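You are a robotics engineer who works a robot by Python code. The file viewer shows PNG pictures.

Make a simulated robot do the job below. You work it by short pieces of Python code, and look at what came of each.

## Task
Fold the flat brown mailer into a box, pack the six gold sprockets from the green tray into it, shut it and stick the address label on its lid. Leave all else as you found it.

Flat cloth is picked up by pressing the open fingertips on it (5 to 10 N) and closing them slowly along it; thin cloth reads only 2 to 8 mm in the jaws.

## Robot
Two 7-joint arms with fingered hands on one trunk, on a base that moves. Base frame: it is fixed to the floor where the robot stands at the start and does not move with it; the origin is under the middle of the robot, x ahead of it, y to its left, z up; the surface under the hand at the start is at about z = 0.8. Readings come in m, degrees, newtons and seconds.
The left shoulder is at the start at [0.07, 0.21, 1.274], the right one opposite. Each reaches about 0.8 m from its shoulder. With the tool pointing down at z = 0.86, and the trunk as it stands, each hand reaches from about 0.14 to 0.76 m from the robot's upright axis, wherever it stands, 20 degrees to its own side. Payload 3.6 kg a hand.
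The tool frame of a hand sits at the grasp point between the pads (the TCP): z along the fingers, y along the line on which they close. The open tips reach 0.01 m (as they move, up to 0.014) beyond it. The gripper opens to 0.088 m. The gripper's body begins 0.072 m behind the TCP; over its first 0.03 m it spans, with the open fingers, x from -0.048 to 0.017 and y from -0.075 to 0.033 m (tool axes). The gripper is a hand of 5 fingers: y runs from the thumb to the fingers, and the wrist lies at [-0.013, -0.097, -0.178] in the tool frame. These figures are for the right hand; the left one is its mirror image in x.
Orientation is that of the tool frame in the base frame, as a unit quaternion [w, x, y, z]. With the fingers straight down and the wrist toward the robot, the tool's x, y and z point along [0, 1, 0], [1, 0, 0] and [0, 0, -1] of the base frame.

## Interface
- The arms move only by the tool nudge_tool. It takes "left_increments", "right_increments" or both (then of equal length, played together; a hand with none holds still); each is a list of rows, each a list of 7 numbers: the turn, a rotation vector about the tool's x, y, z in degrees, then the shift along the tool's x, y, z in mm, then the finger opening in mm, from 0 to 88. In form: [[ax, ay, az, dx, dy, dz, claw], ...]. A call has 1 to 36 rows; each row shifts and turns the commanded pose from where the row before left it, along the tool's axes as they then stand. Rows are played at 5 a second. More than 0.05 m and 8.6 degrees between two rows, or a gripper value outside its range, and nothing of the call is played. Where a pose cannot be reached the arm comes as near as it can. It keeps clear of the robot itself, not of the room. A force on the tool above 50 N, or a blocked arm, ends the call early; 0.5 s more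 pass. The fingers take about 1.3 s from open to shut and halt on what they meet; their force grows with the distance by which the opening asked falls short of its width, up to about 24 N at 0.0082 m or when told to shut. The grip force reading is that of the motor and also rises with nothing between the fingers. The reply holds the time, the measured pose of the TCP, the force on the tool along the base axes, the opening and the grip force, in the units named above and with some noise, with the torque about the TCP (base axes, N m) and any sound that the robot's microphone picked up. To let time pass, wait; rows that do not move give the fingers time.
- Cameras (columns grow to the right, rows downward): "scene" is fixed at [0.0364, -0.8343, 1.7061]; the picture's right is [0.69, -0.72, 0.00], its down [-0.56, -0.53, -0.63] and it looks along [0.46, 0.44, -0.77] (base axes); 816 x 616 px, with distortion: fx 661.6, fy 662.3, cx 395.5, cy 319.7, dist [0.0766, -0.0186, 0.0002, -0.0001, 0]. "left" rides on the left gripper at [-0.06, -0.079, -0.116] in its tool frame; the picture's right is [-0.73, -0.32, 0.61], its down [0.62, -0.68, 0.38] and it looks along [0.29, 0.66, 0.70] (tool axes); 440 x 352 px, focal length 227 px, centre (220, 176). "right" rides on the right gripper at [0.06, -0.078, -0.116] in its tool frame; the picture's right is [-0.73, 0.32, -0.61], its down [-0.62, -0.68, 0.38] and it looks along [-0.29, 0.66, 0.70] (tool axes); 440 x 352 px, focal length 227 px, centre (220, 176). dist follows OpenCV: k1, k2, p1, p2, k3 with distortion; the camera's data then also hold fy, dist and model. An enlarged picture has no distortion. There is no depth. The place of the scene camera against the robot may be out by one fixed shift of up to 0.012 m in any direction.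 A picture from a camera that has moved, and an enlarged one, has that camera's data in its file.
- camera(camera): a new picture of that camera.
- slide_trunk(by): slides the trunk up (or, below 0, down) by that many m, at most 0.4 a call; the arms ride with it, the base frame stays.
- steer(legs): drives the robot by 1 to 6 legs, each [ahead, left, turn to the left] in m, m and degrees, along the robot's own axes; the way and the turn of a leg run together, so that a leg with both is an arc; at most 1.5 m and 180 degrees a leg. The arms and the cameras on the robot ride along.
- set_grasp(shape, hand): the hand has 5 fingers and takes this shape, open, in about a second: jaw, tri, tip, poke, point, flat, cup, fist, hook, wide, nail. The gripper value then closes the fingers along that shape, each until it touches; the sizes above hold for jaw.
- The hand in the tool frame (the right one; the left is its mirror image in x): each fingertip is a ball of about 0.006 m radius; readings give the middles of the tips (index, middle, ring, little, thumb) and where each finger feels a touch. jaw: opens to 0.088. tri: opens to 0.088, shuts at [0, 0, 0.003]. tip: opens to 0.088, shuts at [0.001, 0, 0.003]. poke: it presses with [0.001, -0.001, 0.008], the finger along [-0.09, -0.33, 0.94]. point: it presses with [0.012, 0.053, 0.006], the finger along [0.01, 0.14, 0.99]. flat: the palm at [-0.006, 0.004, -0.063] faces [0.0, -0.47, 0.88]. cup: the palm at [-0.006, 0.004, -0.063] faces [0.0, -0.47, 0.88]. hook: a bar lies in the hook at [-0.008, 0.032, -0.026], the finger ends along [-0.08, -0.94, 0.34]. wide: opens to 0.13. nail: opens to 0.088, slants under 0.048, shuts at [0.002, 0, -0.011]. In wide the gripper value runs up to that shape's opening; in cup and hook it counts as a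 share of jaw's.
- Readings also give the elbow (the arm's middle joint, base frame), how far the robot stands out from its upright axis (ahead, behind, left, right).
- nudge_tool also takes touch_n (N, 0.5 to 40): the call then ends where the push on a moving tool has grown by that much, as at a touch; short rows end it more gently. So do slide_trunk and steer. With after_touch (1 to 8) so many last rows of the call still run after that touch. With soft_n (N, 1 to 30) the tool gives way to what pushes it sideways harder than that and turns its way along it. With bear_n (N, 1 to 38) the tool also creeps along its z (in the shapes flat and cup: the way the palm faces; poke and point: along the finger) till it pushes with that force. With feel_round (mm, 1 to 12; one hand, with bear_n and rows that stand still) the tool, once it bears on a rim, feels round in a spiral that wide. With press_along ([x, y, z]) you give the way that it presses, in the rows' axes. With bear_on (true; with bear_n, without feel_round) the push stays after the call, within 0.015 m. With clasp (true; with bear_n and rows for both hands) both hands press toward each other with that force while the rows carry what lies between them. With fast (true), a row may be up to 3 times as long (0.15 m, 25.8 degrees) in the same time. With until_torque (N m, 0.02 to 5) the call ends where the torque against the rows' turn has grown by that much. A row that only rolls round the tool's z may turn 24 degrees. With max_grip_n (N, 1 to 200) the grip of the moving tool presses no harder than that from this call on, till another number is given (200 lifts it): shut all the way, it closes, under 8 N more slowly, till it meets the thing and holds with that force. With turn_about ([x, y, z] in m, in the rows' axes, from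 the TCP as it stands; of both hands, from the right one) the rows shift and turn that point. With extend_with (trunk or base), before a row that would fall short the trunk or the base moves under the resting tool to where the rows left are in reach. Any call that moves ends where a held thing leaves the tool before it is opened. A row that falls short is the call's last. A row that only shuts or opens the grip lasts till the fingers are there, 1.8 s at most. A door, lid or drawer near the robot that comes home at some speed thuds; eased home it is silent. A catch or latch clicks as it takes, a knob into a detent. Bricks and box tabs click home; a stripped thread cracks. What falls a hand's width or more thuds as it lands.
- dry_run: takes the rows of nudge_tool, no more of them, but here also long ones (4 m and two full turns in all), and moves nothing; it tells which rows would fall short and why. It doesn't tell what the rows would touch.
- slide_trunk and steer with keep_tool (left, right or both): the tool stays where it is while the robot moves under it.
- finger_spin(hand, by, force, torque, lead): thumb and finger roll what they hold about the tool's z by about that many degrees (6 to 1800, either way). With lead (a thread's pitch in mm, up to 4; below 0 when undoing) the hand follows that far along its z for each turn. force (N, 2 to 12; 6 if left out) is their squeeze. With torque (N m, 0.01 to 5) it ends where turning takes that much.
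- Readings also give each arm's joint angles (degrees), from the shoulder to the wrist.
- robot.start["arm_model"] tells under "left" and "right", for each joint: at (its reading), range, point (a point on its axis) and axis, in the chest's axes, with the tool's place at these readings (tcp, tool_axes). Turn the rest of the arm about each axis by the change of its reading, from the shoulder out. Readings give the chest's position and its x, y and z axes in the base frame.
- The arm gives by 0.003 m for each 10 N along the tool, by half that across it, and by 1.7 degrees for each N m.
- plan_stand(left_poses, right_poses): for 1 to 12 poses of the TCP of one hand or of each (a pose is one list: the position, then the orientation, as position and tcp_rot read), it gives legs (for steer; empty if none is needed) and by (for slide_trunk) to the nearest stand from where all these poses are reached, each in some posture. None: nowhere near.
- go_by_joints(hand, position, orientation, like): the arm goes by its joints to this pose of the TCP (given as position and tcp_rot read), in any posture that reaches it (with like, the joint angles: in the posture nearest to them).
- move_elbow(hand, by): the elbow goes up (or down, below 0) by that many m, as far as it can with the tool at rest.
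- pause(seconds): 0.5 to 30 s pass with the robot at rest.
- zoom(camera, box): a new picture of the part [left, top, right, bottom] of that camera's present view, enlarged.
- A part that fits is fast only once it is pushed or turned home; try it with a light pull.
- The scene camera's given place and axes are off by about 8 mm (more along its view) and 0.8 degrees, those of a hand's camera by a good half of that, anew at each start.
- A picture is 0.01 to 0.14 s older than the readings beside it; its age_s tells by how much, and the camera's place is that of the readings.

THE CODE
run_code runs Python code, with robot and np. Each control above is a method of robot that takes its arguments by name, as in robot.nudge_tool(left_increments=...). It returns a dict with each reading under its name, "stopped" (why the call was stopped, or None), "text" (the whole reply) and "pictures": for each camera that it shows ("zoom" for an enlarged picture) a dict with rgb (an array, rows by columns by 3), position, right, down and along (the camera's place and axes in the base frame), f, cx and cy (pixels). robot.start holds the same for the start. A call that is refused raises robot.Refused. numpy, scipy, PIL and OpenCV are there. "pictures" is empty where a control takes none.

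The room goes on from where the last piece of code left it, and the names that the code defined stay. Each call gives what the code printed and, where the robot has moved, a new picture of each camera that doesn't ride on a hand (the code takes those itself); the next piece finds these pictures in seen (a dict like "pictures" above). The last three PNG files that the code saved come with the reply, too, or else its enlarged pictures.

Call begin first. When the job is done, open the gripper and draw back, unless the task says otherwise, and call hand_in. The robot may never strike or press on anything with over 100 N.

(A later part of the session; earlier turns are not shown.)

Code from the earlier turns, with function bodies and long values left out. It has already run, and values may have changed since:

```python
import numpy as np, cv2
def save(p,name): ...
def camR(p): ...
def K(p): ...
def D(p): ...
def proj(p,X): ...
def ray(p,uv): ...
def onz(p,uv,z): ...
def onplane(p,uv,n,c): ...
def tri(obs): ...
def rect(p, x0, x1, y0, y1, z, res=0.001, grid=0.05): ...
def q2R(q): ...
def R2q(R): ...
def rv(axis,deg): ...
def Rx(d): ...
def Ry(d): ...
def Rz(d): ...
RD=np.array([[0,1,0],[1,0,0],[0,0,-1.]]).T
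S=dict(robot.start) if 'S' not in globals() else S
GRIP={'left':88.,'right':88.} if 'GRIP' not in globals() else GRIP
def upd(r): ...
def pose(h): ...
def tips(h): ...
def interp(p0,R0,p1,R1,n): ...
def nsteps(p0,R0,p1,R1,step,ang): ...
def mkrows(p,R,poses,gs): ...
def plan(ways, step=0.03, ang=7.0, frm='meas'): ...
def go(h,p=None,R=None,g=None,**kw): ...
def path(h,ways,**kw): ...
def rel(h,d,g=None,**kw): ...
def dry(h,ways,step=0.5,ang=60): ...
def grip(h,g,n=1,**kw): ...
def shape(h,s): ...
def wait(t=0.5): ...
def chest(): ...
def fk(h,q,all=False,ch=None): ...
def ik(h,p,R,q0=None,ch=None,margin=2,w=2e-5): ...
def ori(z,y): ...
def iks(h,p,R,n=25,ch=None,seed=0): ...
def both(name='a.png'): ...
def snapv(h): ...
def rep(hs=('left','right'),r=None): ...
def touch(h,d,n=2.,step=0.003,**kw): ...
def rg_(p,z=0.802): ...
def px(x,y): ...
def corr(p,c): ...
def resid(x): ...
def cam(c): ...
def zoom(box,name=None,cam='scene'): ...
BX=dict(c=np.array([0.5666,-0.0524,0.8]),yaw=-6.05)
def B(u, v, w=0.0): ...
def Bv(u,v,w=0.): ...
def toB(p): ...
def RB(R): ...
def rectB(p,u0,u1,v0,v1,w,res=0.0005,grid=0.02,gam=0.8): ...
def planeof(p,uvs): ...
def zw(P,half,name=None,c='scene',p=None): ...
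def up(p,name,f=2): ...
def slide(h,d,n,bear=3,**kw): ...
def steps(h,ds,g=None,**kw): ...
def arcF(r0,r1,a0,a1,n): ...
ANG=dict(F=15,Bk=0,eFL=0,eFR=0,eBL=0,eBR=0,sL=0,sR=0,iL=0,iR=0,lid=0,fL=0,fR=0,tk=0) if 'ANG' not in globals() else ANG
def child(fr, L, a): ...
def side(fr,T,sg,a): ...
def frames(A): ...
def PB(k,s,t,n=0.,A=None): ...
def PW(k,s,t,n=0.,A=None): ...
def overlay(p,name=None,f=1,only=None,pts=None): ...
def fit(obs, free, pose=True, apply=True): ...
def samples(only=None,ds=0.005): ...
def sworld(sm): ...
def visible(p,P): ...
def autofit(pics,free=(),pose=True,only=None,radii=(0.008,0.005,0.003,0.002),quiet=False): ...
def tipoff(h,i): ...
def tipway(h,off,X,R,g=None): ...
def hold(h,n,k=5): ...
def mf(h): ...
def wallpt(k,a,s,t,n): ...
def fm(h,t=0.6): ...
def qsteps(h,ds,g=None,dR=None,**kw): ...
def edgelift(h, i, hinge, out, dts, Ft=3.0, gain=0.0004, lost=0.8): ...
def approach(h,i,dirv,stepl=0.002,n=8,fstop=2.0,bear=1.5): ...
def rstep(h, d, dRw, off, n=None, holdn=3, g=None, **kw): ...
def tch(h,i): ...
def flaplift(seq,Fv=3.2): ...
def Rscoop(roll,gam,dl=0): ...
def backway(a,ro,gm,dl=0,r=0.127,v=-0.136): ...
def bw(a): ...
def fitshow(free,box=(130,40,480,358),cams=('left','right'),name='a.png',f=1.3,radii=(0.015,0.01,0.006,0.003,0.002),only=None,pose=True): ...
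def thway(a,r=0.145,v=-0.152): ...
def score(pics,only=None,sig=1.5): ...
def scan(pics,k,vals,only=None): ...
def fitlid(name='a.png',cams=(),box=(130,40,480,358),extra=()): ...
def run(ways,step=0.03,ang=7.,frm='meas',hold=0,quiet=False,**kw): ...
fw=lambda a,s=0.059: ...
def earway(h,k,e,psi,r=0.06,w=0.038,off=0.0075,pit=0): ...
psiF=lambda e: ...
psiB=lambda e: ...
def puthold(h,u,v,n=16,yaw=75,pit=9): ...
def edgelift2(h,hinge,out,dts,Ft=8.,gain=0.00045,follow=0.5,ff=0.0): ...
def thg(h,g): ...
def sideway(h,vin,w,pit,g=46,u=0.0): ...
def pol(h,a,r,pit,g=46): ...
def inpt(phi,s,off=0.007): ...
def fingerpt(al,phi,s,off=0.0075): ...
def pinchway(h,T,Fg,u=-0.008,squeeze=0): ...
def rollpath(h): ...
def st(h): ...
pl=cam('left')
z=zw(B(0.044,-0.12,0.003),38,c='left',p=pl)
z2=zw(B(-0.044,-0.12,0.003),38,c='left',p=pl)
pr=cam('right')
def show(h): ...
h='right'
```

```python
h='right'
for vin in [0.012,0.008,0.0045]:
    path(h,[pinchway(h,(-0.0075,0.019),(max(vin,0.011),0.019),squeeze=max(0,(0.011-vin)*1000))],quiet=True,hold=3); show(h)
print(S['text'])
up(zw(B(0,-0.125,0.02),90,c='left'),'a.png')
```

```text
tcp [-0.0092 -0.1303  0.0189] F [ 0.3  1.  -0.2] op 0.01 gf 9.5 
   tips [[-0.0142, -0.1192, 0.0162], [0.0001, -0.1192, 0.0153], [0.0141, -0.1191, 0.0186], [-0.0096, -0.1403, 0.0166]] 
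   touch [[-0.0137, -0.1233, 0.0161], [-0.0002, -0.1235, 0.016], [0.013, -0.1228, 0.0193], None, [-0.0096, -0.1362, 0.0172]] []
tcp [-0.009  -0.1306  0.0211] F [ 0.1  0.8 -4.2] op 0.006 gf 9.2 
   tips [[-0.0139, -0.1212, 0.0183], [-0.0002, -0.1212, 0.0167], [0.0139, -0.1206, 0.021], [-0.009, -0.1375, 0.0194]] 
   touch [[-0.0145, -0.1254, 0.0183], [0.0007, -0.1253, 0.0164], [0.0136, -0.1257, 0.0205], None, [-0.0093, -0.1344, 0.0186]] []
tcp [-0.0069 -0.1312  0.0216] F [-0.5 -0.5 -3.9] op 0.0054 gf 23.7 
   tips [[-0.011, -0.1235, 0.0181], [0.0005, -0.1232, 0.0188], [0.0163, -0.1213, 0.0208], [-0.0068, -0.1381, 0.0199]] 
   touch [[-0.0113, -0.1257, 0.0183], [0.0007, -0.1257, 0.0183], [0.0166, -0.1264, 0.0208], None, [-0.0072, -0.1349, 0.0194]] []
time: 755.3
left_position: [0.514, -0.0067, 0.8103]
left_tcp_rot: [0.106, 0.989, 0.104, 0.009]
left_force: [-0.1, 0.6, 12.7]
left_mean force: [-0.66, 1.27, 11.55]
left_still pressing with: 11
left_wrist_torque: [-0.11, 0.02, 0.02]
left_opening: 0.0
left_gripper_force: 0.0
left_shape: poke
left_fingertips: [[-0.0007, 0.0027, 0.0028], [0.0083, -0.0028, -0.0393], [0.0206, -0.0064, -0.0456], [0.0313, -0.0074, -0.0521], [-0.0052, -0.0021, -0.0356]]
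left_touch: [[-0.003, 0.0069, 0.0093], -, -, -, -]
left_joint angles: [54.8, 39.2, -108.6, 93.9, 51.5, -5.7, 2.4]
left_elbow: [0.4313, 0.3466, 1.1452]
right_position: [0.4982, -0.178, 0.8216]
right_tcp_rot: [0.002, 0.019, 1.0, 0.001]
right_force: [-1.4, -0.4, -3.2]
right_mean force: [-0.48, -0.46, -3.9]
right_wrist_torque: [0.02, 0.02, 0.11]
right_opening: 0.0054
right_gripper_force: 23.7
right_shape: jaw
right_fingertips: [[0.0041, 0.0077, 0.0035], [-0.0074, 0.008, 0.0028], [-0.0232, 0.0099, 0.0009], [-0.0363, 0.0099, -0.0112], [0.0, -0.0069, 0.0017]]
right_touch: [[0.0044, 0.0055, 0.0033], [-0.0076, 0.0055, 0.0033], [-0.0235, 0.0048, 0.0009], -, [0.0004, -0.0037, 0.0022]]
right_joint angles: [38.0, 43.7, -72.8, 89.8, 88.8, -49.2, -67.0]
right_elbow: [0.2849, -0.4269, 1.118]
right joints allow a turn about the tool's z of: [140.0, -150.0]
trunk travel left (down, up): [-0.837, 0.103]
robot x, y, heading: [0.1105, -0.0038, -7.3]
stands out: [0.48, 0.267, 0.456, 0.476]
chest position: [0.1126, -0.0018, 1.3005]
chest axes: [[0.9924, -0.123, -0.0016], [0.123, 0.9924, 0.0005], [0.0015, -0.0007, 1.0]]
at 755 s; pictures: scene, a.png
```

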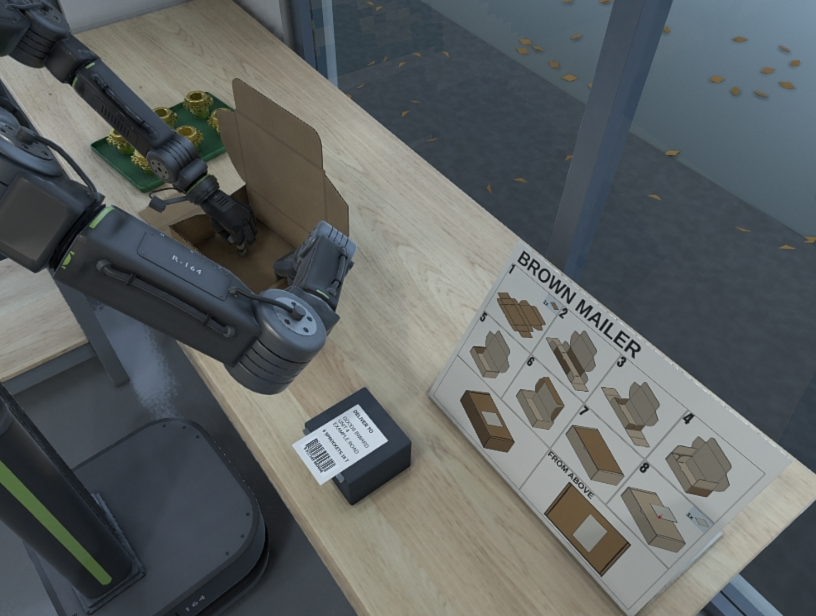

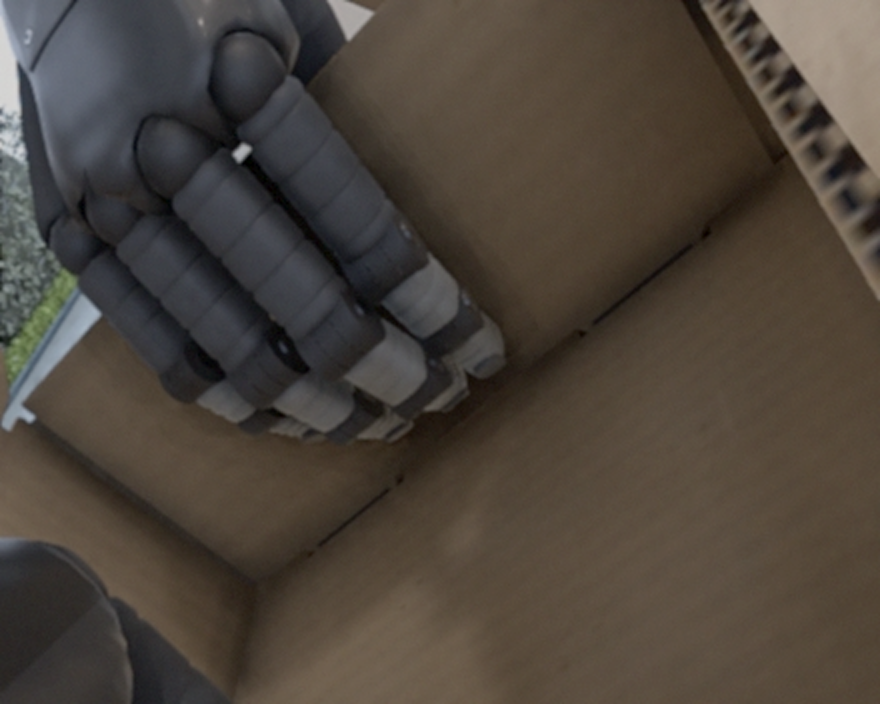

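```python
h='right'
LOG=[]
_upd0=upd
KNOWN=('time','left_','right_','trunk travel','robot x','stands out','chest','right joints','left joints')
def upd(r):
    r=_upd0(r)
    for l in r['text'].split('\n'):
        if l.strip() and not l.startswith(KNOWN):
            LOG.append((r.get('time'),l))
            if any(k in l.lower() for k in ['sound','click','thud','crack','hear','micro']): print('  ## ',r.get('time'),l)
    return r
rstep(h,np.array([0,0,-0.003]),np.eye(3),np.zeros(3)); show(h)
rstep(h,np.array([0,0,-0.002]),np.eye(3),np.zeros(3)); show(h)
up(zw(B(0,-0.125,0.02),90,c='left'),'a.png')
for vin in [0.016,0.022]:
    path(h,[pinchway(h,(-0.0085,0.019),(vin,0.019))],quiet=True,hold=3); show(h)
up(zw(B(0,-0.125,0.02),90,c='left'),'b.png')
print(LOG)
```

```text
tcp [-0.0087 -0.1292  0.021 ] F [ 0.2 -0.1  0.8] op 0.005 gf 24.4 
   tips [[-0.014, -0.1218, 0.0174], [-0.0004, -0.1208, 0.0182], [0.0143, -0.1216, 0.0209], [-0.0096, -0.138, 0.0186]] 
   touch [[-0.014, -0.1244, 0.0181], [-0.0009, -0.1243, 0.0173], [0.0132, -0.1252, 0.0211], [0.0272, -0.1251, 0.0308], [-0.0096, -0.1339, 0.0188]] []
tcp [-0.0086 -0.1292  0.0207] F [-2.8 -0.5  4.9] op 0.005 gf 24.1 
   tips [[-0.0139, -0.1218, 0.0171], [-0.0003, -0.1208, 0.0179], [0.0144, -0.1216, 0.0207], [-0.0095, -0.138, 0.0183]] 
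   touch [[-0.0139, -0.124, 0.0176], [-0.0003, -0.124, 0.0178], [0.0148, -0.1249, 0.0207], [0.026, -0.126, 0.0307], [-0.0095, -0.1342, 0.0185]] []
  ##  758.5 heard: click, click
R p [ 0.4984 -0.1762  0.8192] F [-0.3, -0.7, -0.1] op 0.0126 gf 0.0 J [ 38  43 -73  89  89 -49 -67]
   stop: None | left_mean force: [-0.65, 0.33, 11.03] ; left_touch: [[-0.003, 0.0067, 0.0096], -, -, -, -] ; right_mean force: [-0.79, -0.16, 0.66] ; heard: click, click
tcp [-0.0067 -0.1294  0.0192] F [-0.8 -0.2  0.7] op 0.0126 gf 0.0 
   tips [[-0.0118, -0.1195, 0.0159], [0.0015, -0.1188, 0.0158], [0.0163, -0.1189, 0.0179], [-0.0075, -0.1426, 0.0177]] 
   touch [[-0.0121, -0.1242, 0.0161], [0.0015, -0.1242, 0.0162], [0.0167, -0.125, 0.019], [0.028, -0.126, 0.0289], [-0.0076, -0.1344, 0.017]] ['heard: click, click']
tcp [-0.0078 -0.1244  0.0192] F [ 0.3 -0.1  0.1] op 0.0177 gf 0.1 
   tips [[-0.0126, -0.1092, 0.0166], [0.0009, -0.1098, 0.0161], [0.0144, -0.1098, 0.019], [-0.008, -0.1404, 0.016]] 
   touch [[-0.0131, -0.1191, 0.0161], [0.0005, -0.1192, 0.0162], [0.0157, -0.1202, 0.019], [0.0269, -0.1213, 0.0289], [-0.0088, -0.1294, 0.017]] []
[(758.5, 'heard: click, click')]
at 759 s; pictures: scene, a.png, b.png
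```

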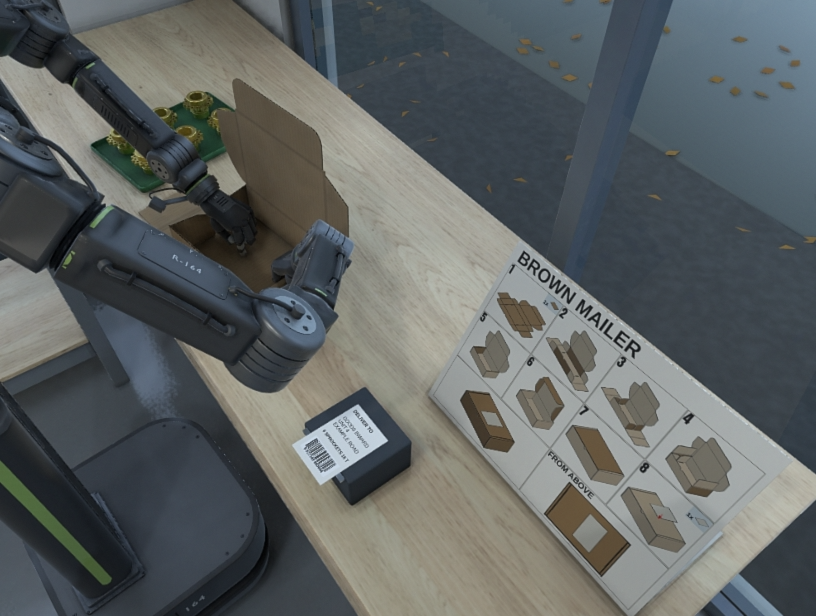

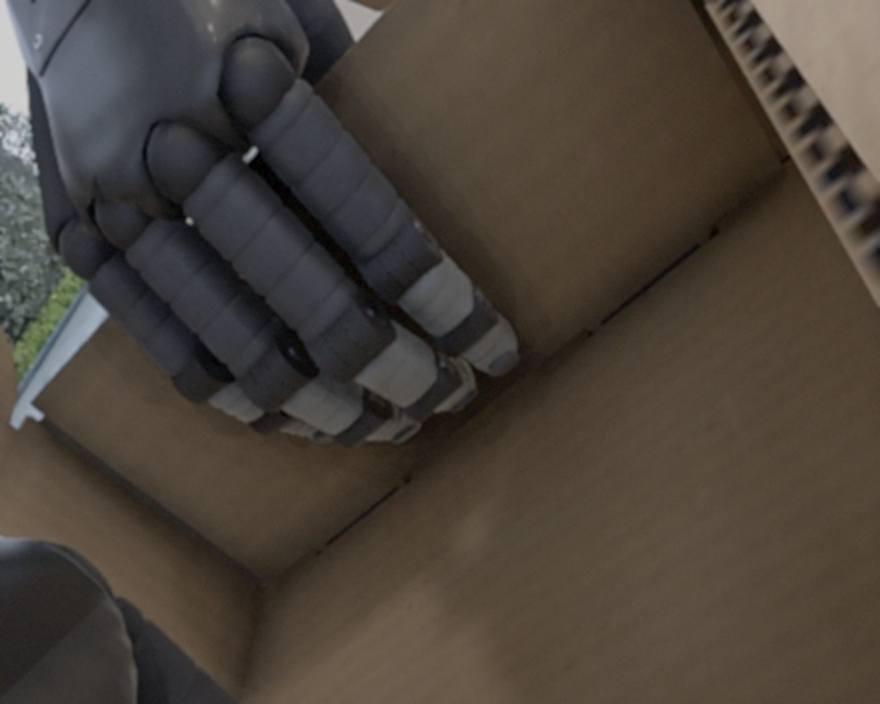

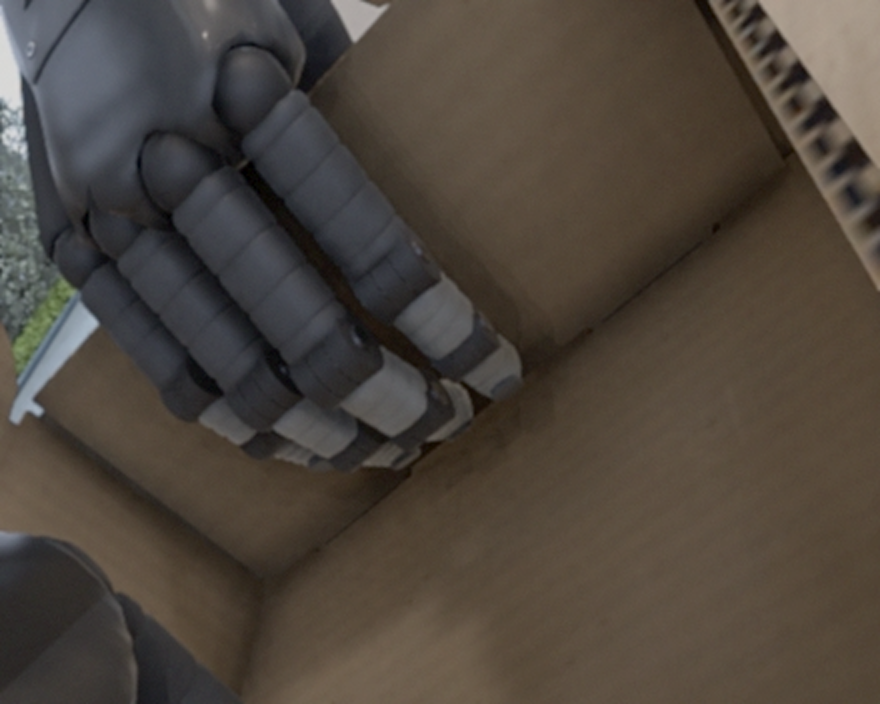

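```python
ANG['sR']=90; ANG['iR']=180; ANG['eFR']=90; ANG['eBR']=90
p,R=pose('left'); print(toB(p))
path('left',[(p+np.array([0,0,0.015]),R),(p+np.array([0,0.0,0.13]),R)],quiet=True); rep('left')
h='right'
path(h,[pinchway(h,(-0.011,0.03),(0.018,0.03))],quiet=True,hold=1)
path(h,[pinchway(h,(-0.0085,0.03),(0.0125,0.03),squeeze=9)],quiet=True,hold=4); show(h)
p,R=pose(h)
path(h,[(p+Bv(0,-0.05,0) if 'Bv' in globals() else None,R)],quiet=True,step=0.008,hold=3); show(h)
both('a.png')
```

```text
[0.0018 0.0406 0.0101]
L p [ 0.5138 -0.0065  0.9367] F [-0.4, -0.5, 0.6] op 0.0 gf 0.0 J [  65   50 -102  116   54  -22    7]
tcp [-0.0077 -0.1309  0.0313] F [0.2 0.4 0.5] op 0.0029 gf 24.1 
   tips [[-0.0129, -0.1223, 0.0282], [0.0015, -0.1229, 0.0281], [0.0158, -0.1237, 0.0316], [-0.0089, -0.138, 0.0285]] 
   touch [[-0.0131, -0.1257, 0.0286], [0.002, -0.1268, 0.0282], [0.0156, -0.1277, 0.0323], [0.0269, -0.1281, 0.0424], [-0.0084, -0.1358, 0.0279]] []
tcp [-0.008  -0.1798  0.0316] F [ 0.4  0.3 -0.2] op 0.0026 gf 23.8 
   tips [[-0.012, -0.1697, 0.0289], [0.0011, -0.1719, 0.0283], [0.0148, -0.1746, 0.0318], [-0.0086, -0.1867, 0.0294]] 
   touch [[-0.013, -0.172, 0.0281], [0.0008, -0.1759, 0.0283], [0.015, -0.1789, 0.0319], None, [-0.0083, -0.1843, 0.0301]] []
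at 766 s; pictures: scene, a.png
```

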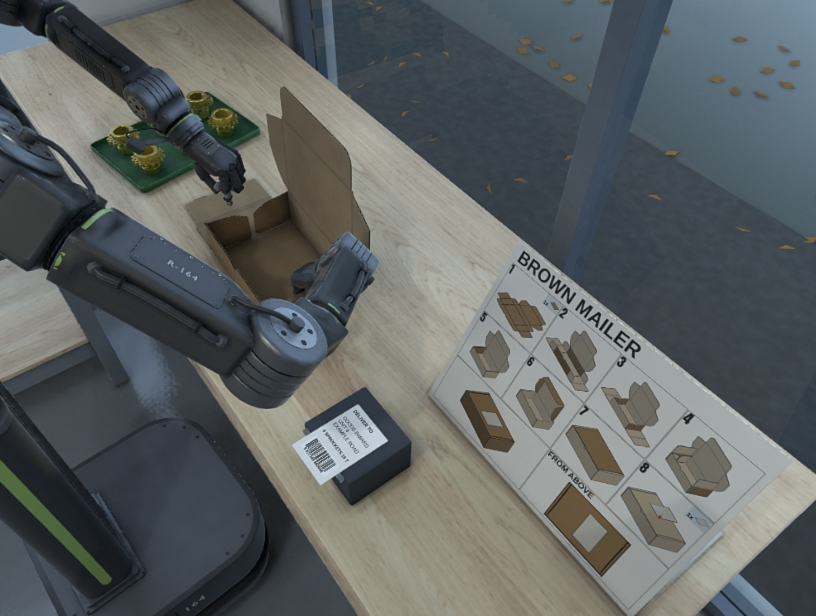

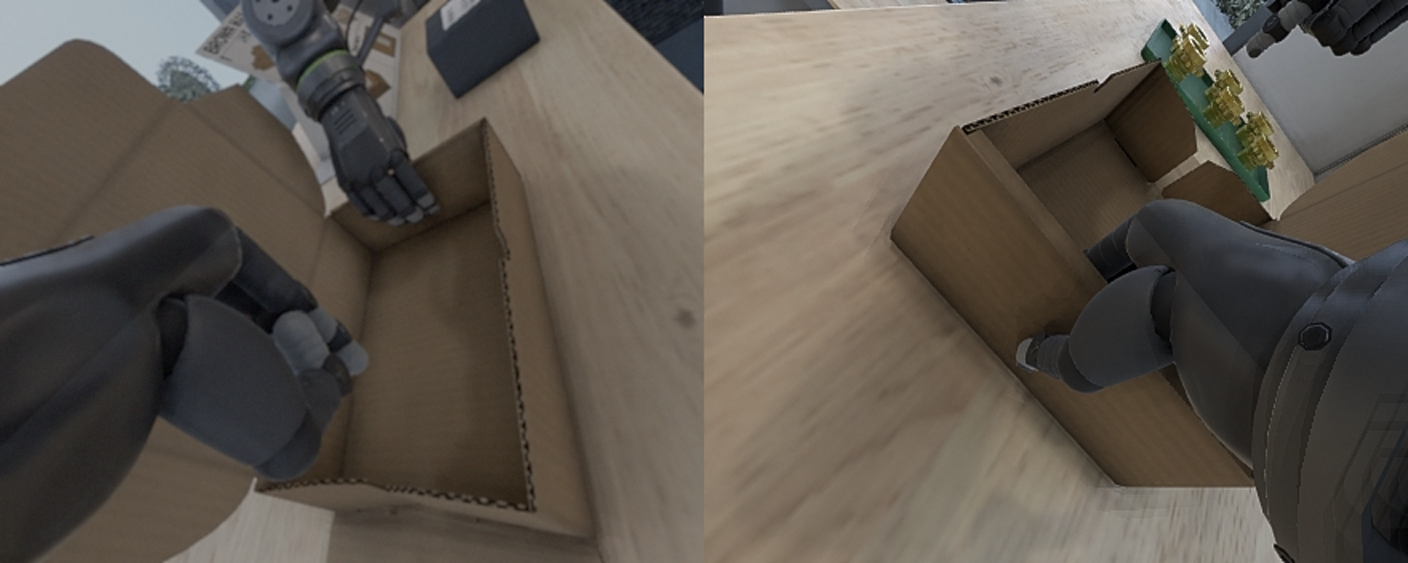

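```python
BX0=dict(BX)
Pw=B(0,-0.180,0)
BX['yaw']=-11.; BX['c']=Pw+Rz(BX['yaw'])@np.array([0,0.130,0])
onl=['base','F','Bk','lid','tk','eFL','eBL','fL','sL','iL','fR','sR']
P=fitshow(['F','lid','eFL','eBL','fL','fR'],box=(140,50,490,368),only=onl)
print(BX,ANG)
overlay(P[1],'b.png',2); overlay(P[2],'c.png',2)
```

```text
fit n 1076 med 0.77 moved [ 3.8 -1.5] -2.97 c [ 0.5313 -0.1016  0.8   ] yaw -13.97 {'F': 90.0, 'lid': -1.8, 'eFL': 95.8, 'eBL': 97.3, 'fL': 2.6, 'fR': 4.9}
{'c': array([ 0.5313, -0.1016,  0.8   ]), 'yaw': np.float64(-13.971842468519046)} {'F': np.float64(89.97026269740432), 'Bk': 88, 'eFL': np.float64(95.83673365954265), 'eFR': 90, 'eBL': np.float64(97.33800203023334), 'eBR': 90, 'sL': 0, 'sR': 90, 'iL': 0, 'iR': 180, 'lid': np.float64(-1.8312448792078535), 'fL': np.float64(2.613902216150097), 'fR': np.float64(4.889034306590376), 'tk': 0}
at 766 s; pictures: a.png, b.png, c.png
```

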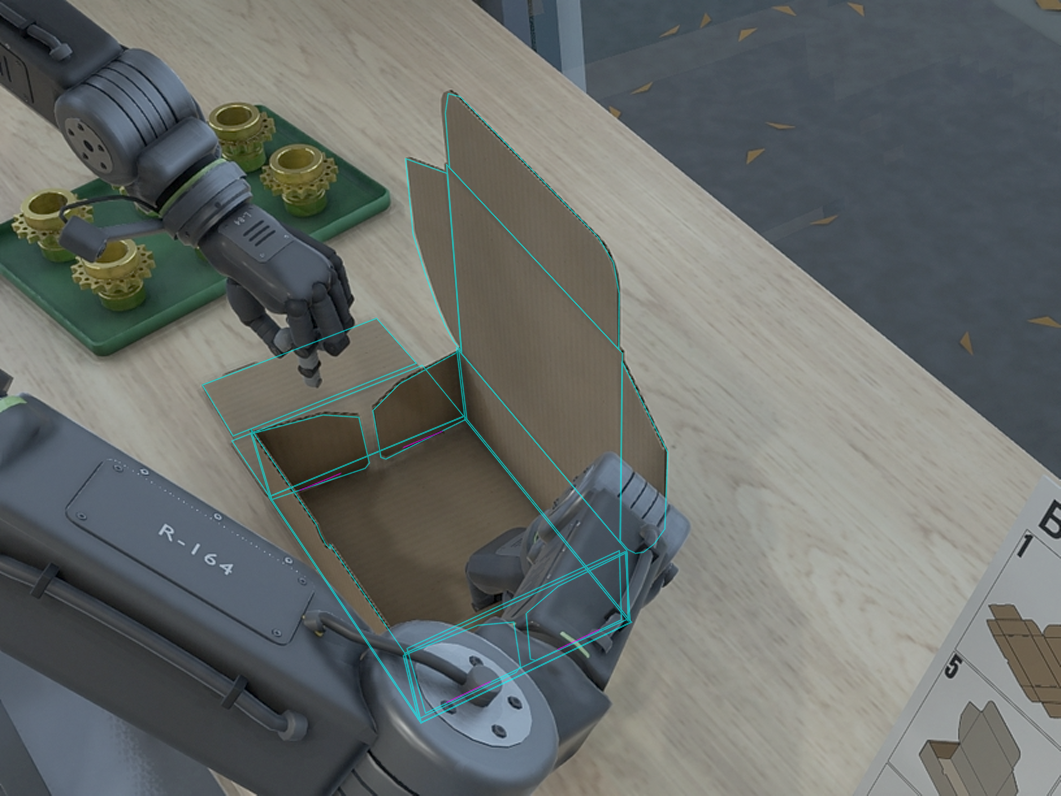

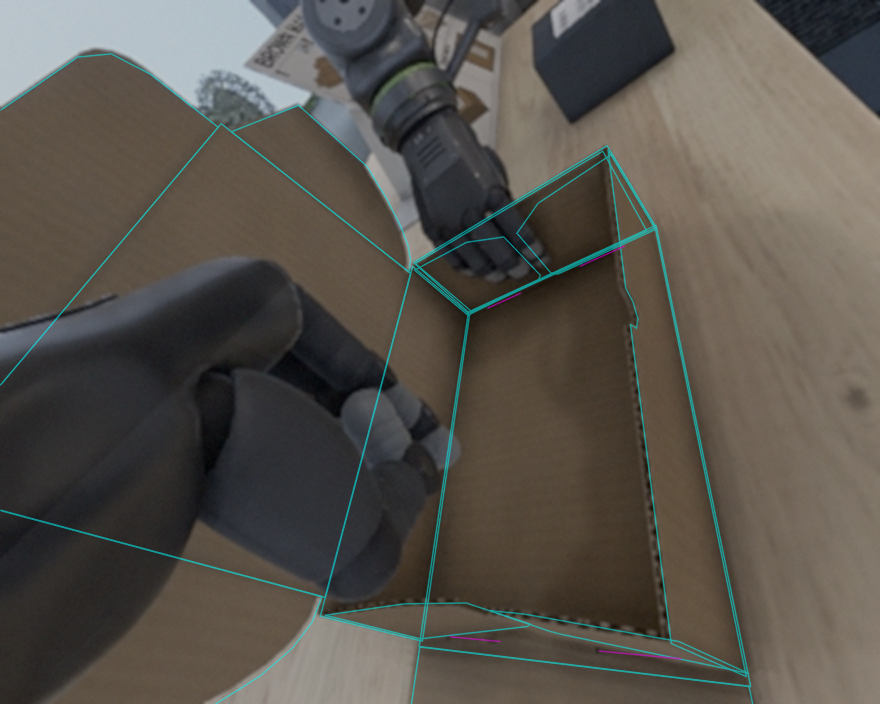

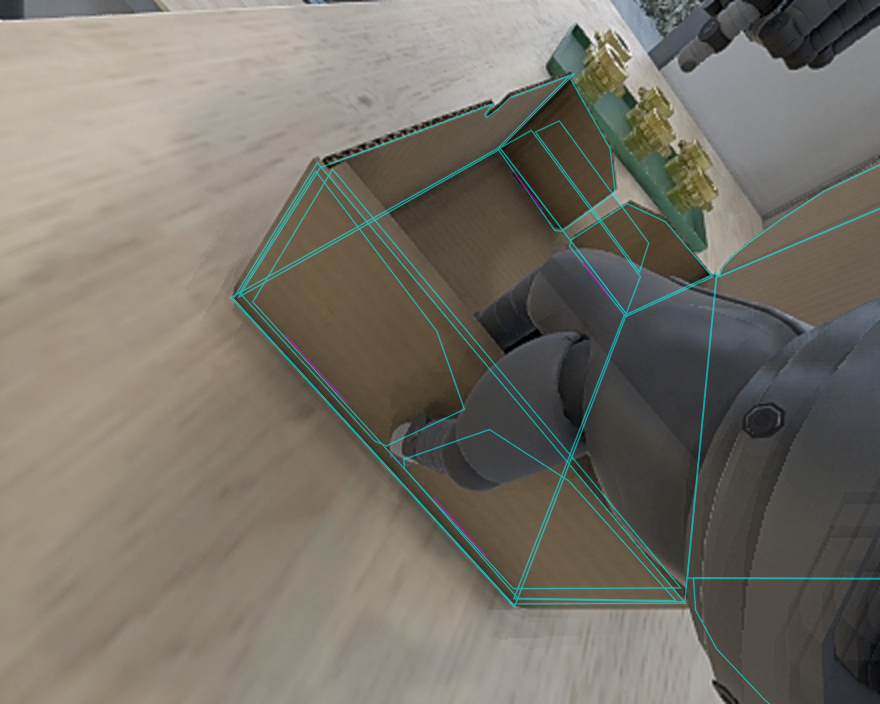

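```python
h='right'
p,R=pose(h)
go(h,p,R,24,quiet=True,hold=2); show(h)
path(h,[(p+np.array([0,0,0.105]),R)],quiet=True)
shape(h,'poke'); print(GRIP)
# left hand out to the left edge
hl='left'
p,R=pose(hl)
RL=RB(Rz(-90)@Ry(-8)@RD)
W=[tipway(hl,thg(hl,46),B(0,0.2945,0.10),RL)]
print(dry(hl,W+[tipway(hl,thg(hl,46),B(0,0.2945,0.006),RL)]))
path(hl,[(p+np.array([0,0.02,0.0]),R)]+W,quiet=True); rep(hl)
shape(hl,'nail'); grip(hl,46)
rep(['left','right'])
```

```text
tcp [-0.0049 -0.13    0.0317] F [-0.1  0.2 -0.2] op 0.0221 gf 0.1 
   tips [[-0.0128, -0.1132, 0.0277], [0.0001, -0.11, 0.0285], [0.0145, -0.1061, 0.032], [-0.0003, -0.1485, 0.0281]] 
   touch [[-0.0113, -0.1234, 0.0282], [0.0029, -0.1243, 0.0284], [0.0175, -0.1245, 0.032], None, [-0.0042, -0.1344, 0.0302]] []
{'left': 88.0, 'right': 88.0}
every row is in reach
left fingertips at the last pose, as now bent (base frame): [[0.592, 0.154, 0.796], [0.604, 0.16, 0.839], [0.618, 0.161, 0.844], [0.628, 0.16, 0.85], [0.591, 0.162, 0.834]]
{'stopped': None, 'text': 'every row is in reach\nleft fingertips at the last pose, as now bent (base frame): [[0.592, 0.154, 0.796], [0.604, 0.16, 0.839], [0.618, 0.161, 0.844], [0.628, 0.16, 0.85], [0.591, 0.162, 0.834]]', 'every row is in reach': '', 'left fingertips at the last pose, as now bent (base frame)': [[0.592, 0.154, 0.796], [0.604, 0.16, 0.839], [0.618, 0.161, 0.844], [0.628, 0.16, 0.85], [0.591, 0.162, 0.834]], 'pictures': {}}
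L p [0.5939 0.1536 0.8944] F [0.0, -0.3, 0.4] op 0.0 gf 0.0 J [ 62  53 -94  80 130 -54 -96]
L p [0.5939 0.1533 0.8942] F [-0.4, -0.3, 0.1] op 0.0451 gf 0.0 J [ 62  53 -94  80 130 -53 -96]
   stop: None | left_mean force: [0.05, -0.11, 0.07] ; right_mean force: [-0.28, -0.01, -0.01]
L p [0.5939 0.1533 0.8942] F [-0.4, -0.3, 0.1] op 0.0451 gf 0.0 J [ 62  53 -94  80 130 -53 -96]
R p [ 0.4946 -0.2258  0.935 ] F [-0.3, 0.7, -0.3] op 0.0 gf 0.0 J [ 44  58 -67 106  96 -59 -62]
   stop: None | left_mean force: [0.05, -0.11, 0.07] ; right_mean force: [-0.28, -0.01, -0.01]
at 775 s; pictures: scene
```

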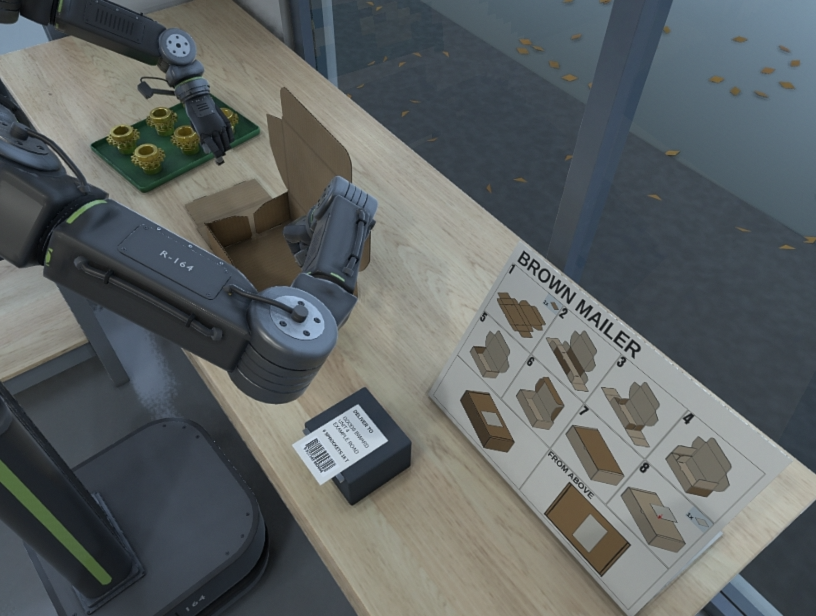

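```python
puthold('right',0,-0.036,n=16,yaw=75,pit=12); show('right')
P=fitshow(['eFL','eBL'],box=(140,50,490,368),only=onl,radii=(0.008,0.005,0.003,0.002))
overlay(P[1],'b.png',2); overlay(P[2],'c.png',2)
```

```text
R p [ 0.5266 -0.1368  0.8105] F [-1.1, 1.6, 16.1] op 0.0 gf 0.1 J [ 31  42 -71  90  83 -24 -46]
   stop: None | left_mean force: [-0.2, -0.1, -0.14] ; right_mean force: [-0.81, 0.92, 13.91] ; right_touch: [[0.0038, 0.0038, 0.0093], -, -, -, -]
tcp [ 0.0039 -0.0353  0.0105] F [-1.   0.7 13.9] op 0.0 gf 0.1 
   tips [[0.0026, -0.0329, 0.0083], [0.0087, -0.0485, 0.0478], [0.0203, -0.0554, 0.0537], [-0.0028, -0.0432, 0.0437]] 
   touch [[0.0017, -0.0288, 0.0022], None, None, None, None] []
fit n 1103 med 1.00 moved [ 0.9 -0.6] 0.14 c [ 0.5321 -0.1024  0.8   ] yaw -13.84 {'eFL': 94.5, 'eBL': 95.5}
at 781 s; pictures: scene, a.png, b.png, c.png
```

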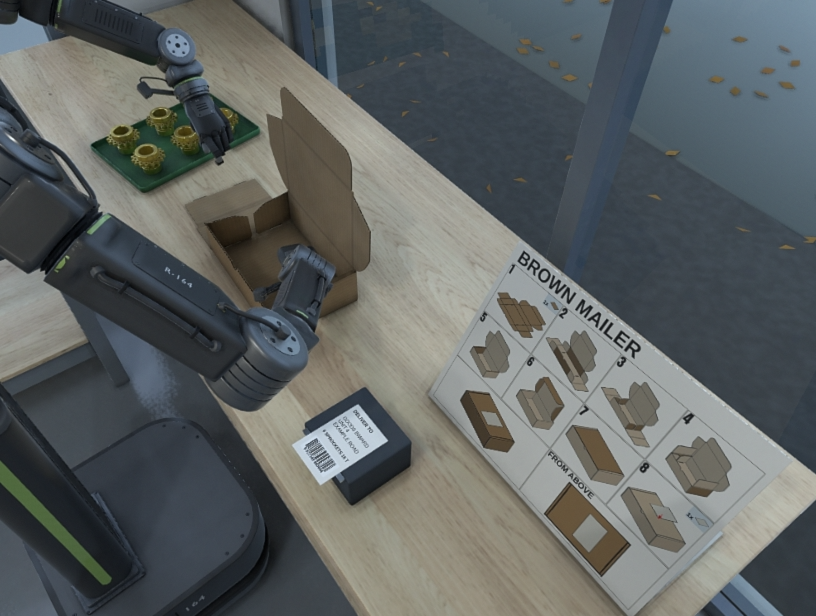

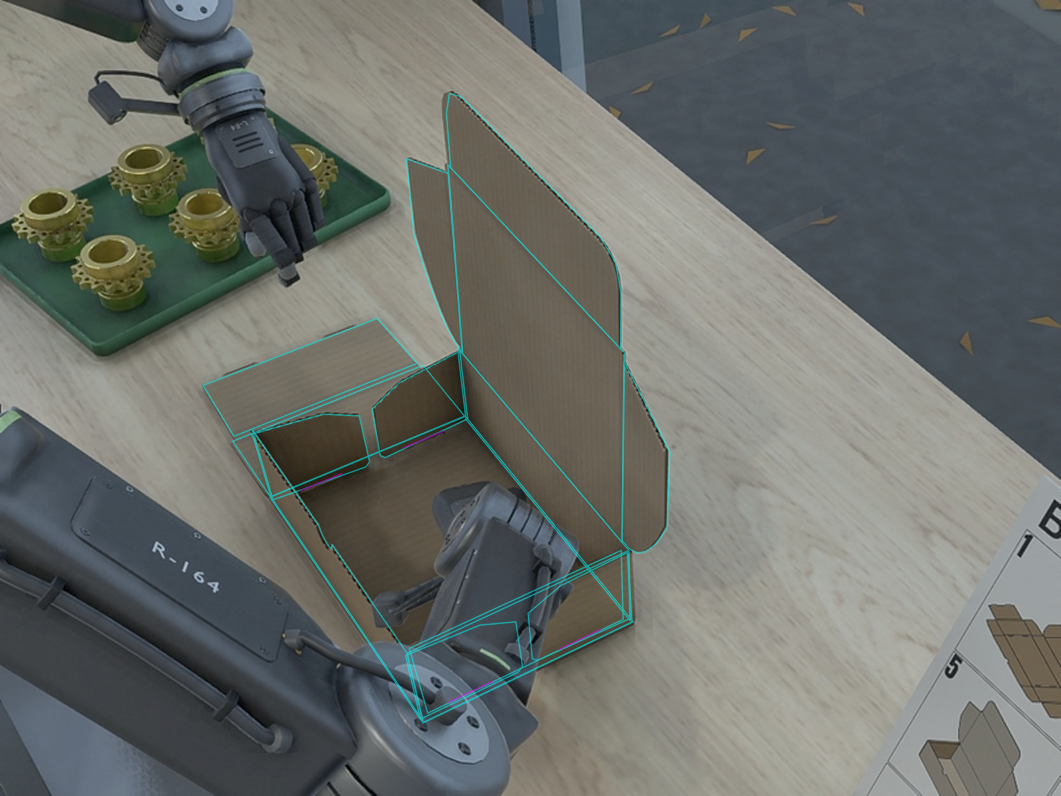

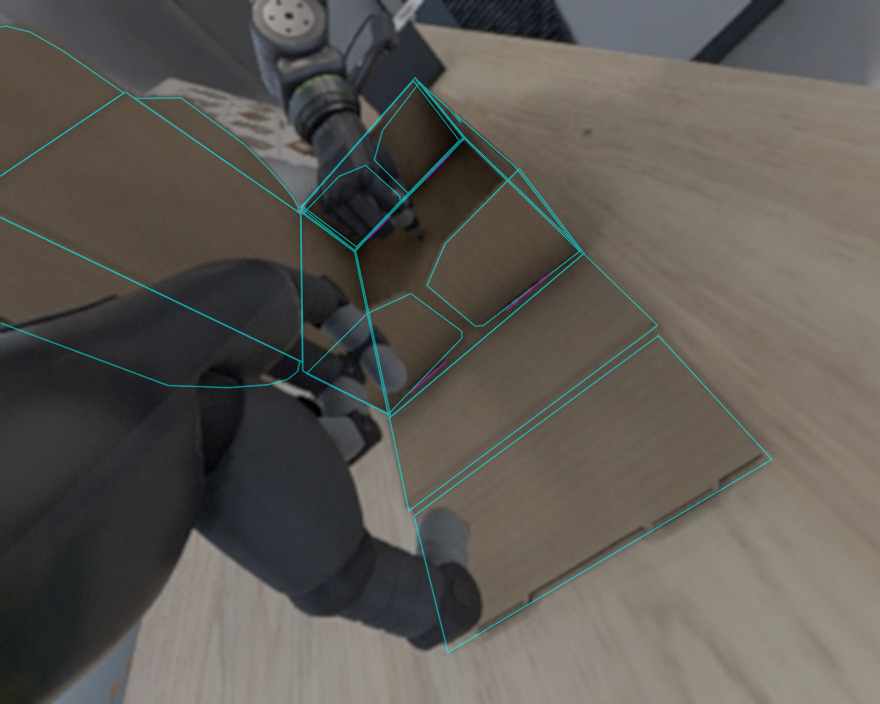

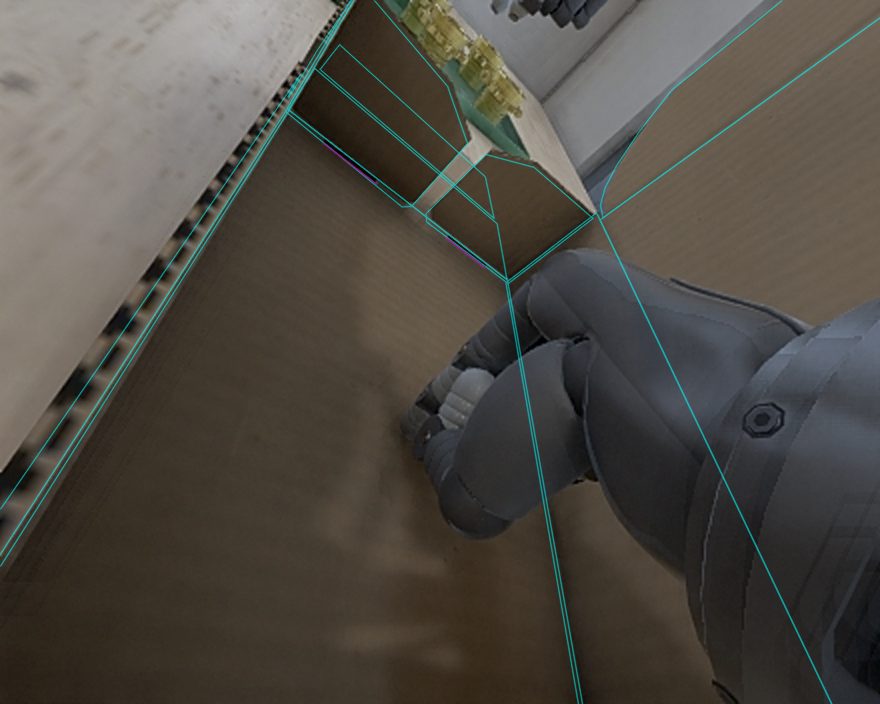

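```python
h='left'
RL=RB(Rz(-90)@Ry(-8)@RD)
path(h,[tipway(h,thg(h,46),B(0,0.2935,0.05),RL),tipway(h,thg(h,46),B(0,0.2935,0.014),RL)],quiet=True,hold=1); show(h)
touch(h,(0,0,-0.014),1.5,step=0.002,quiet=True); show(h)
hold('right',19,5)
approach(h,4,(0,-1,0),fstop=3.5,bear=2,n=10); show(h)
up(cam('left'),'a.png')
```

```text
tcp [0.0017 0.2636 0.0093] F [-0.2 -0.1 -0.1] op 0.0457 gf 0.0 
   tips [[0.0006, 0.2364, 0.0233], [0.009, 0.2726, 0.048], [0.0225, 0.2763, 0.0558], [0.0008, 0.2939, 0.0159]] 
   touch [[-0.0015, 0.2549, 0.0014], None, None, None, None] []
tcp [ 0.0023  0.2636 -0.0008] F [-0.2 -0.1 -0.1] op 0.0453 gf 0.1 
   tips [[0.0012, 0.2364, 0.0131], [0.0096, 0.2725, 0.038], [0.023, 0.2763, 0.0458], [0.0014, 0.294, 0.0059]] 
   touch [None, None, None, None, [0.0051, 0.2894, 0.0003]] ["stopped in row 7 (left hand): the force on the tool changed by as much as was asked; the commanded pose now lies on the row's line, as far along as the tool got"]
R p [ 0.5268 -0.136   0.8105] F [2.1, 3.7, 16.4] op 0.0 gf 0.0 J [ 31  42 -71  90  83 -24 -47]
   stop: None | left_mean force: [-0.11, -0.32, 1.63] ; left_touch: [-, -, -, -, [0.0018, -0.0265, -0.0033]] ; right_mean force: [0.19, 2.37, 17.74] ; right_touch: [[0.0047, 0.0016, 0.0092], -, -, -, -]
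[0.0013 0.2909 0.0062] [-0.0636  0.5508  1.26  ] None
[0.     0.2878 0.0068] [-0.3372 -0.011   0.13  ] None
[0.0015 0.2857 0.0072] [0.6723 0.8247 2.18  ] [0.0033, -0.0261, -0.0036]
[0.0007 0.2848 0.0068] [0.0025 1.4116 2.88  ] [0.0005, -0.0252, -0.0053]
[0.0017 0.2849 0.0069] [0.0988 6.0801 3.13  ] [0.001, -0.0273, -0.0043]
tcp [ 0.0017  0.253  -0.0002] F [0.1 6.1 3.1] op 0.0466 gf 0.1 
   tips [[0.0005, 0.2257, 0.0136], [0.0088, 0.2618, 0.0386], [0.0223, 0.2655, 0.0464], [0.0017, 0.2849, 0.0069]] 
   touch [None, None, None, None, [0.0025, 0.2806, 0.0003]] []
at 795 s; pictures: scene, a.png
```

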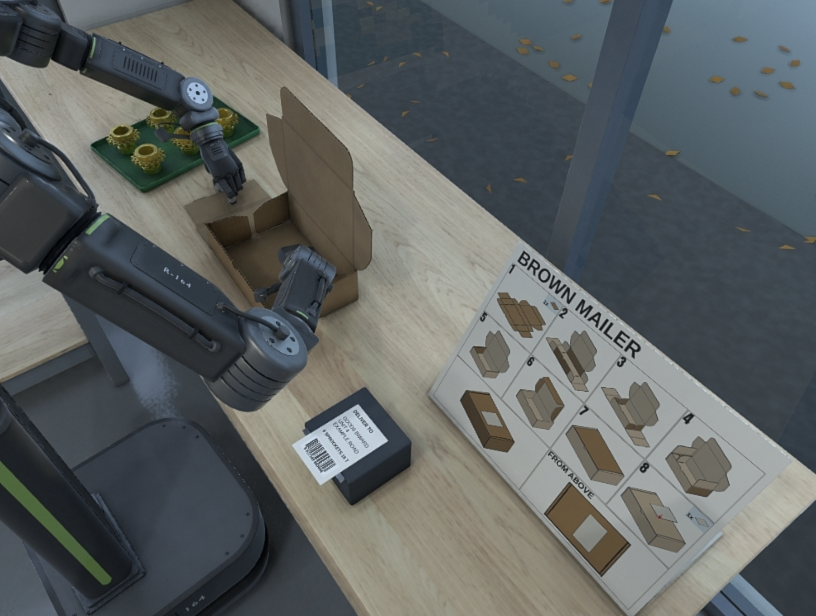

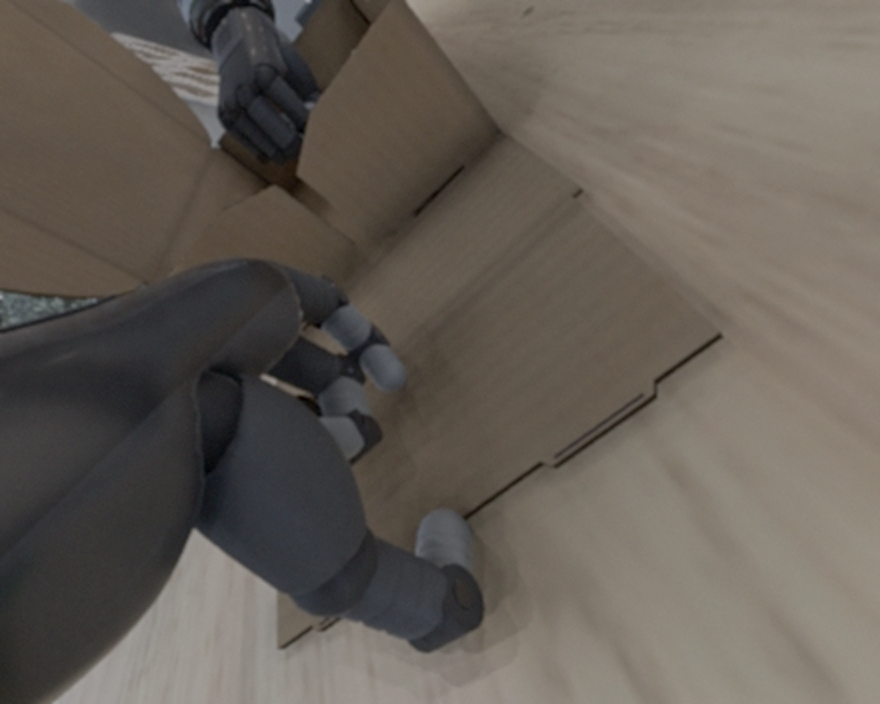

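```python
h='left'
ok=edgelift2(h,np.array([0,0.132,0.001]),(0,1,0),[0,.001,.002,.002,.003,.004]+[.006]*3,Ft=7.5)
show(h); show('right')
up(cam('left'),'a.png')
```

```text
a 2.1 r 0.1535 Fr 6.08 Ft 3.68 [0.0001, -0.0262, -0.0059]
a 2.1 r 0.1530 Fr 6.73 Ft 2.74 [0.0011, -0.0263, -0.0066]
a 3.0 r 0.1486 Fr 1.34 Ft -0.20 None
a 3.8 r 0.1489 Fr 1.40 Ft -0.08 [0.0026, -0.0254, -0.0042]
a 4.8 r 0.1483 Fr 3.75 Ft -0.53 [0.0025, -0.0265, -0.0032]
a 5.9 r 0.1475 Fr 7.98 Ft -0.44 [0.0027, -0.0279, -0.0046]
a 9.7 r 0.1456 Fr 7.80 Ft -0.76 [0.0031, -0.0252, -0.0038]
a 11.1 r 0.1459 Fr 4.58 Ft -0.20 [0.0024, -0.0259, -0.0044]
a 13.8 r 0.1444 Fr 6.50 Ft -0.64 [0.0028, -0.0271, -0.0046]
tcp [0.0022 0.2416 0.0259] F [1.6 6.5 0.9] op 0.0459 gf 0.0 
   tips [[0.0009, 0.2133, 0.0375], [0.0096, 0.2472, 0.0653], [0.0231, 0.2502, 0.0733], [0.0022, 0.2723, 0.0355]] 
   touch [None, None, None, None, [0.0051, 0.2689, 0.029]] []
tcp [ 0.0029 -0.0365  0.0089] F [-0.4 -1.6 19.6] op 0.0 gf 0.0 
   tips [[-0.0028, -0.0442, 0.009], [0.0077, -0.0495, 0.0463], [0.0193, -0.0564, 0.0523], [-0.0046, -0.0436, 0.0419]] 
   touch [[-0.0045, -0.0421, 0.0025], None, None, None, None] []
at 808 s; pictures: scene, a.png
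```

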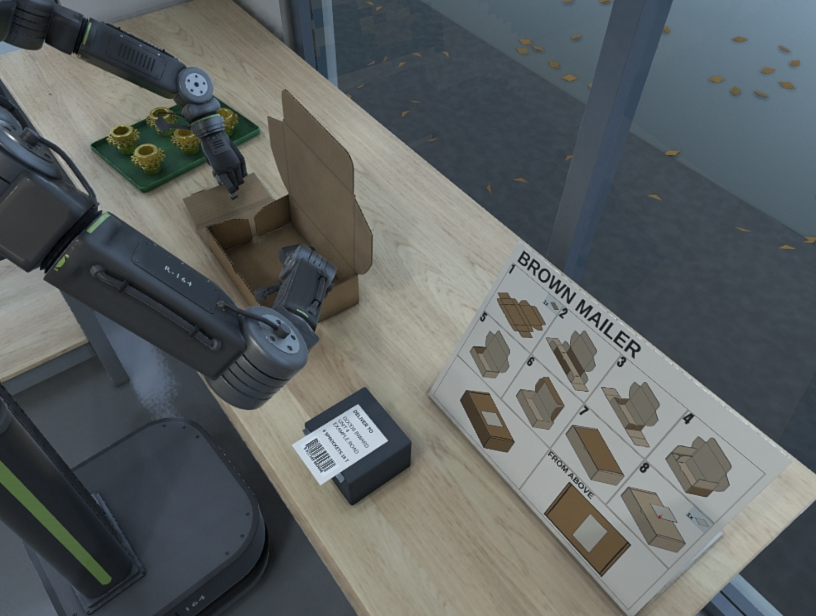

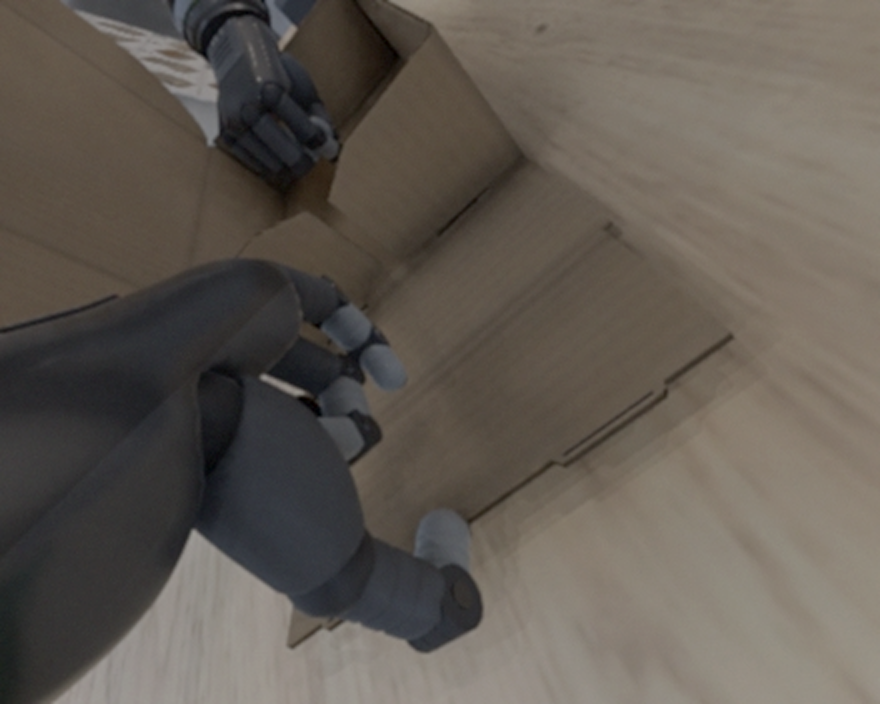

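```python
h='left'
ok=edgelift2(h,np.array([0,0.126,0.001]),(0,1,0),[.006]*6,Ft=7.0)
show(h); show('right')
pl=cam('left'); up(pl,'a.png')
```

```text
a 15.5 r 0.1491 Fr 6.62 Ft -0.40 [0.0014, -0.0249, -0.0038]
a 18.7 r 0.1470 Fr 4.47 Ft -0.51 [0.0026, -0.0266, -0.004]
a 19.6 r 0.1472 Fr 6.43 Ft -0.68 [0.003, -0.0269, -0.004]
a 22.7 r 0.1445 Fr 5.77 Ft -0.30 [0.0023, -0.025, -0.0043]
a 25.1 r 0.1412 Fr 0.22 Ft -0.12 None
lost
tcp [0.0015 0.2246 0.0492] F [ 0.1  0.2 -0. ] op 0.0472 gf 0.1 
   tips [[0.0004, 0.1953, 0.058], [0.0088, 0.2264, 0.0889], [0.0223, 0.2286, 0.0973], [0.001, 0.2538, 0.0609]] 
   touch [None, None, None, None, [0.0037, 0.2494, 0.0546]] []
tcp [ 0.0041 -0.0367  0.0096] F [-0.3  0.3 19.1] op 0.0 gf 0.2 
   tips [[-0.0024, -0.0452, 0.0093], [0.0089, -0.0498, 0.047], [0.0204, -0.0567, 0.0529], [-0.0034, -0.0439, 0.0426]] 
   touch [[-0.0032, -0.0433, 0.0028], None, None, None, None] []
at 815 s; pictures: scene, a.png
```

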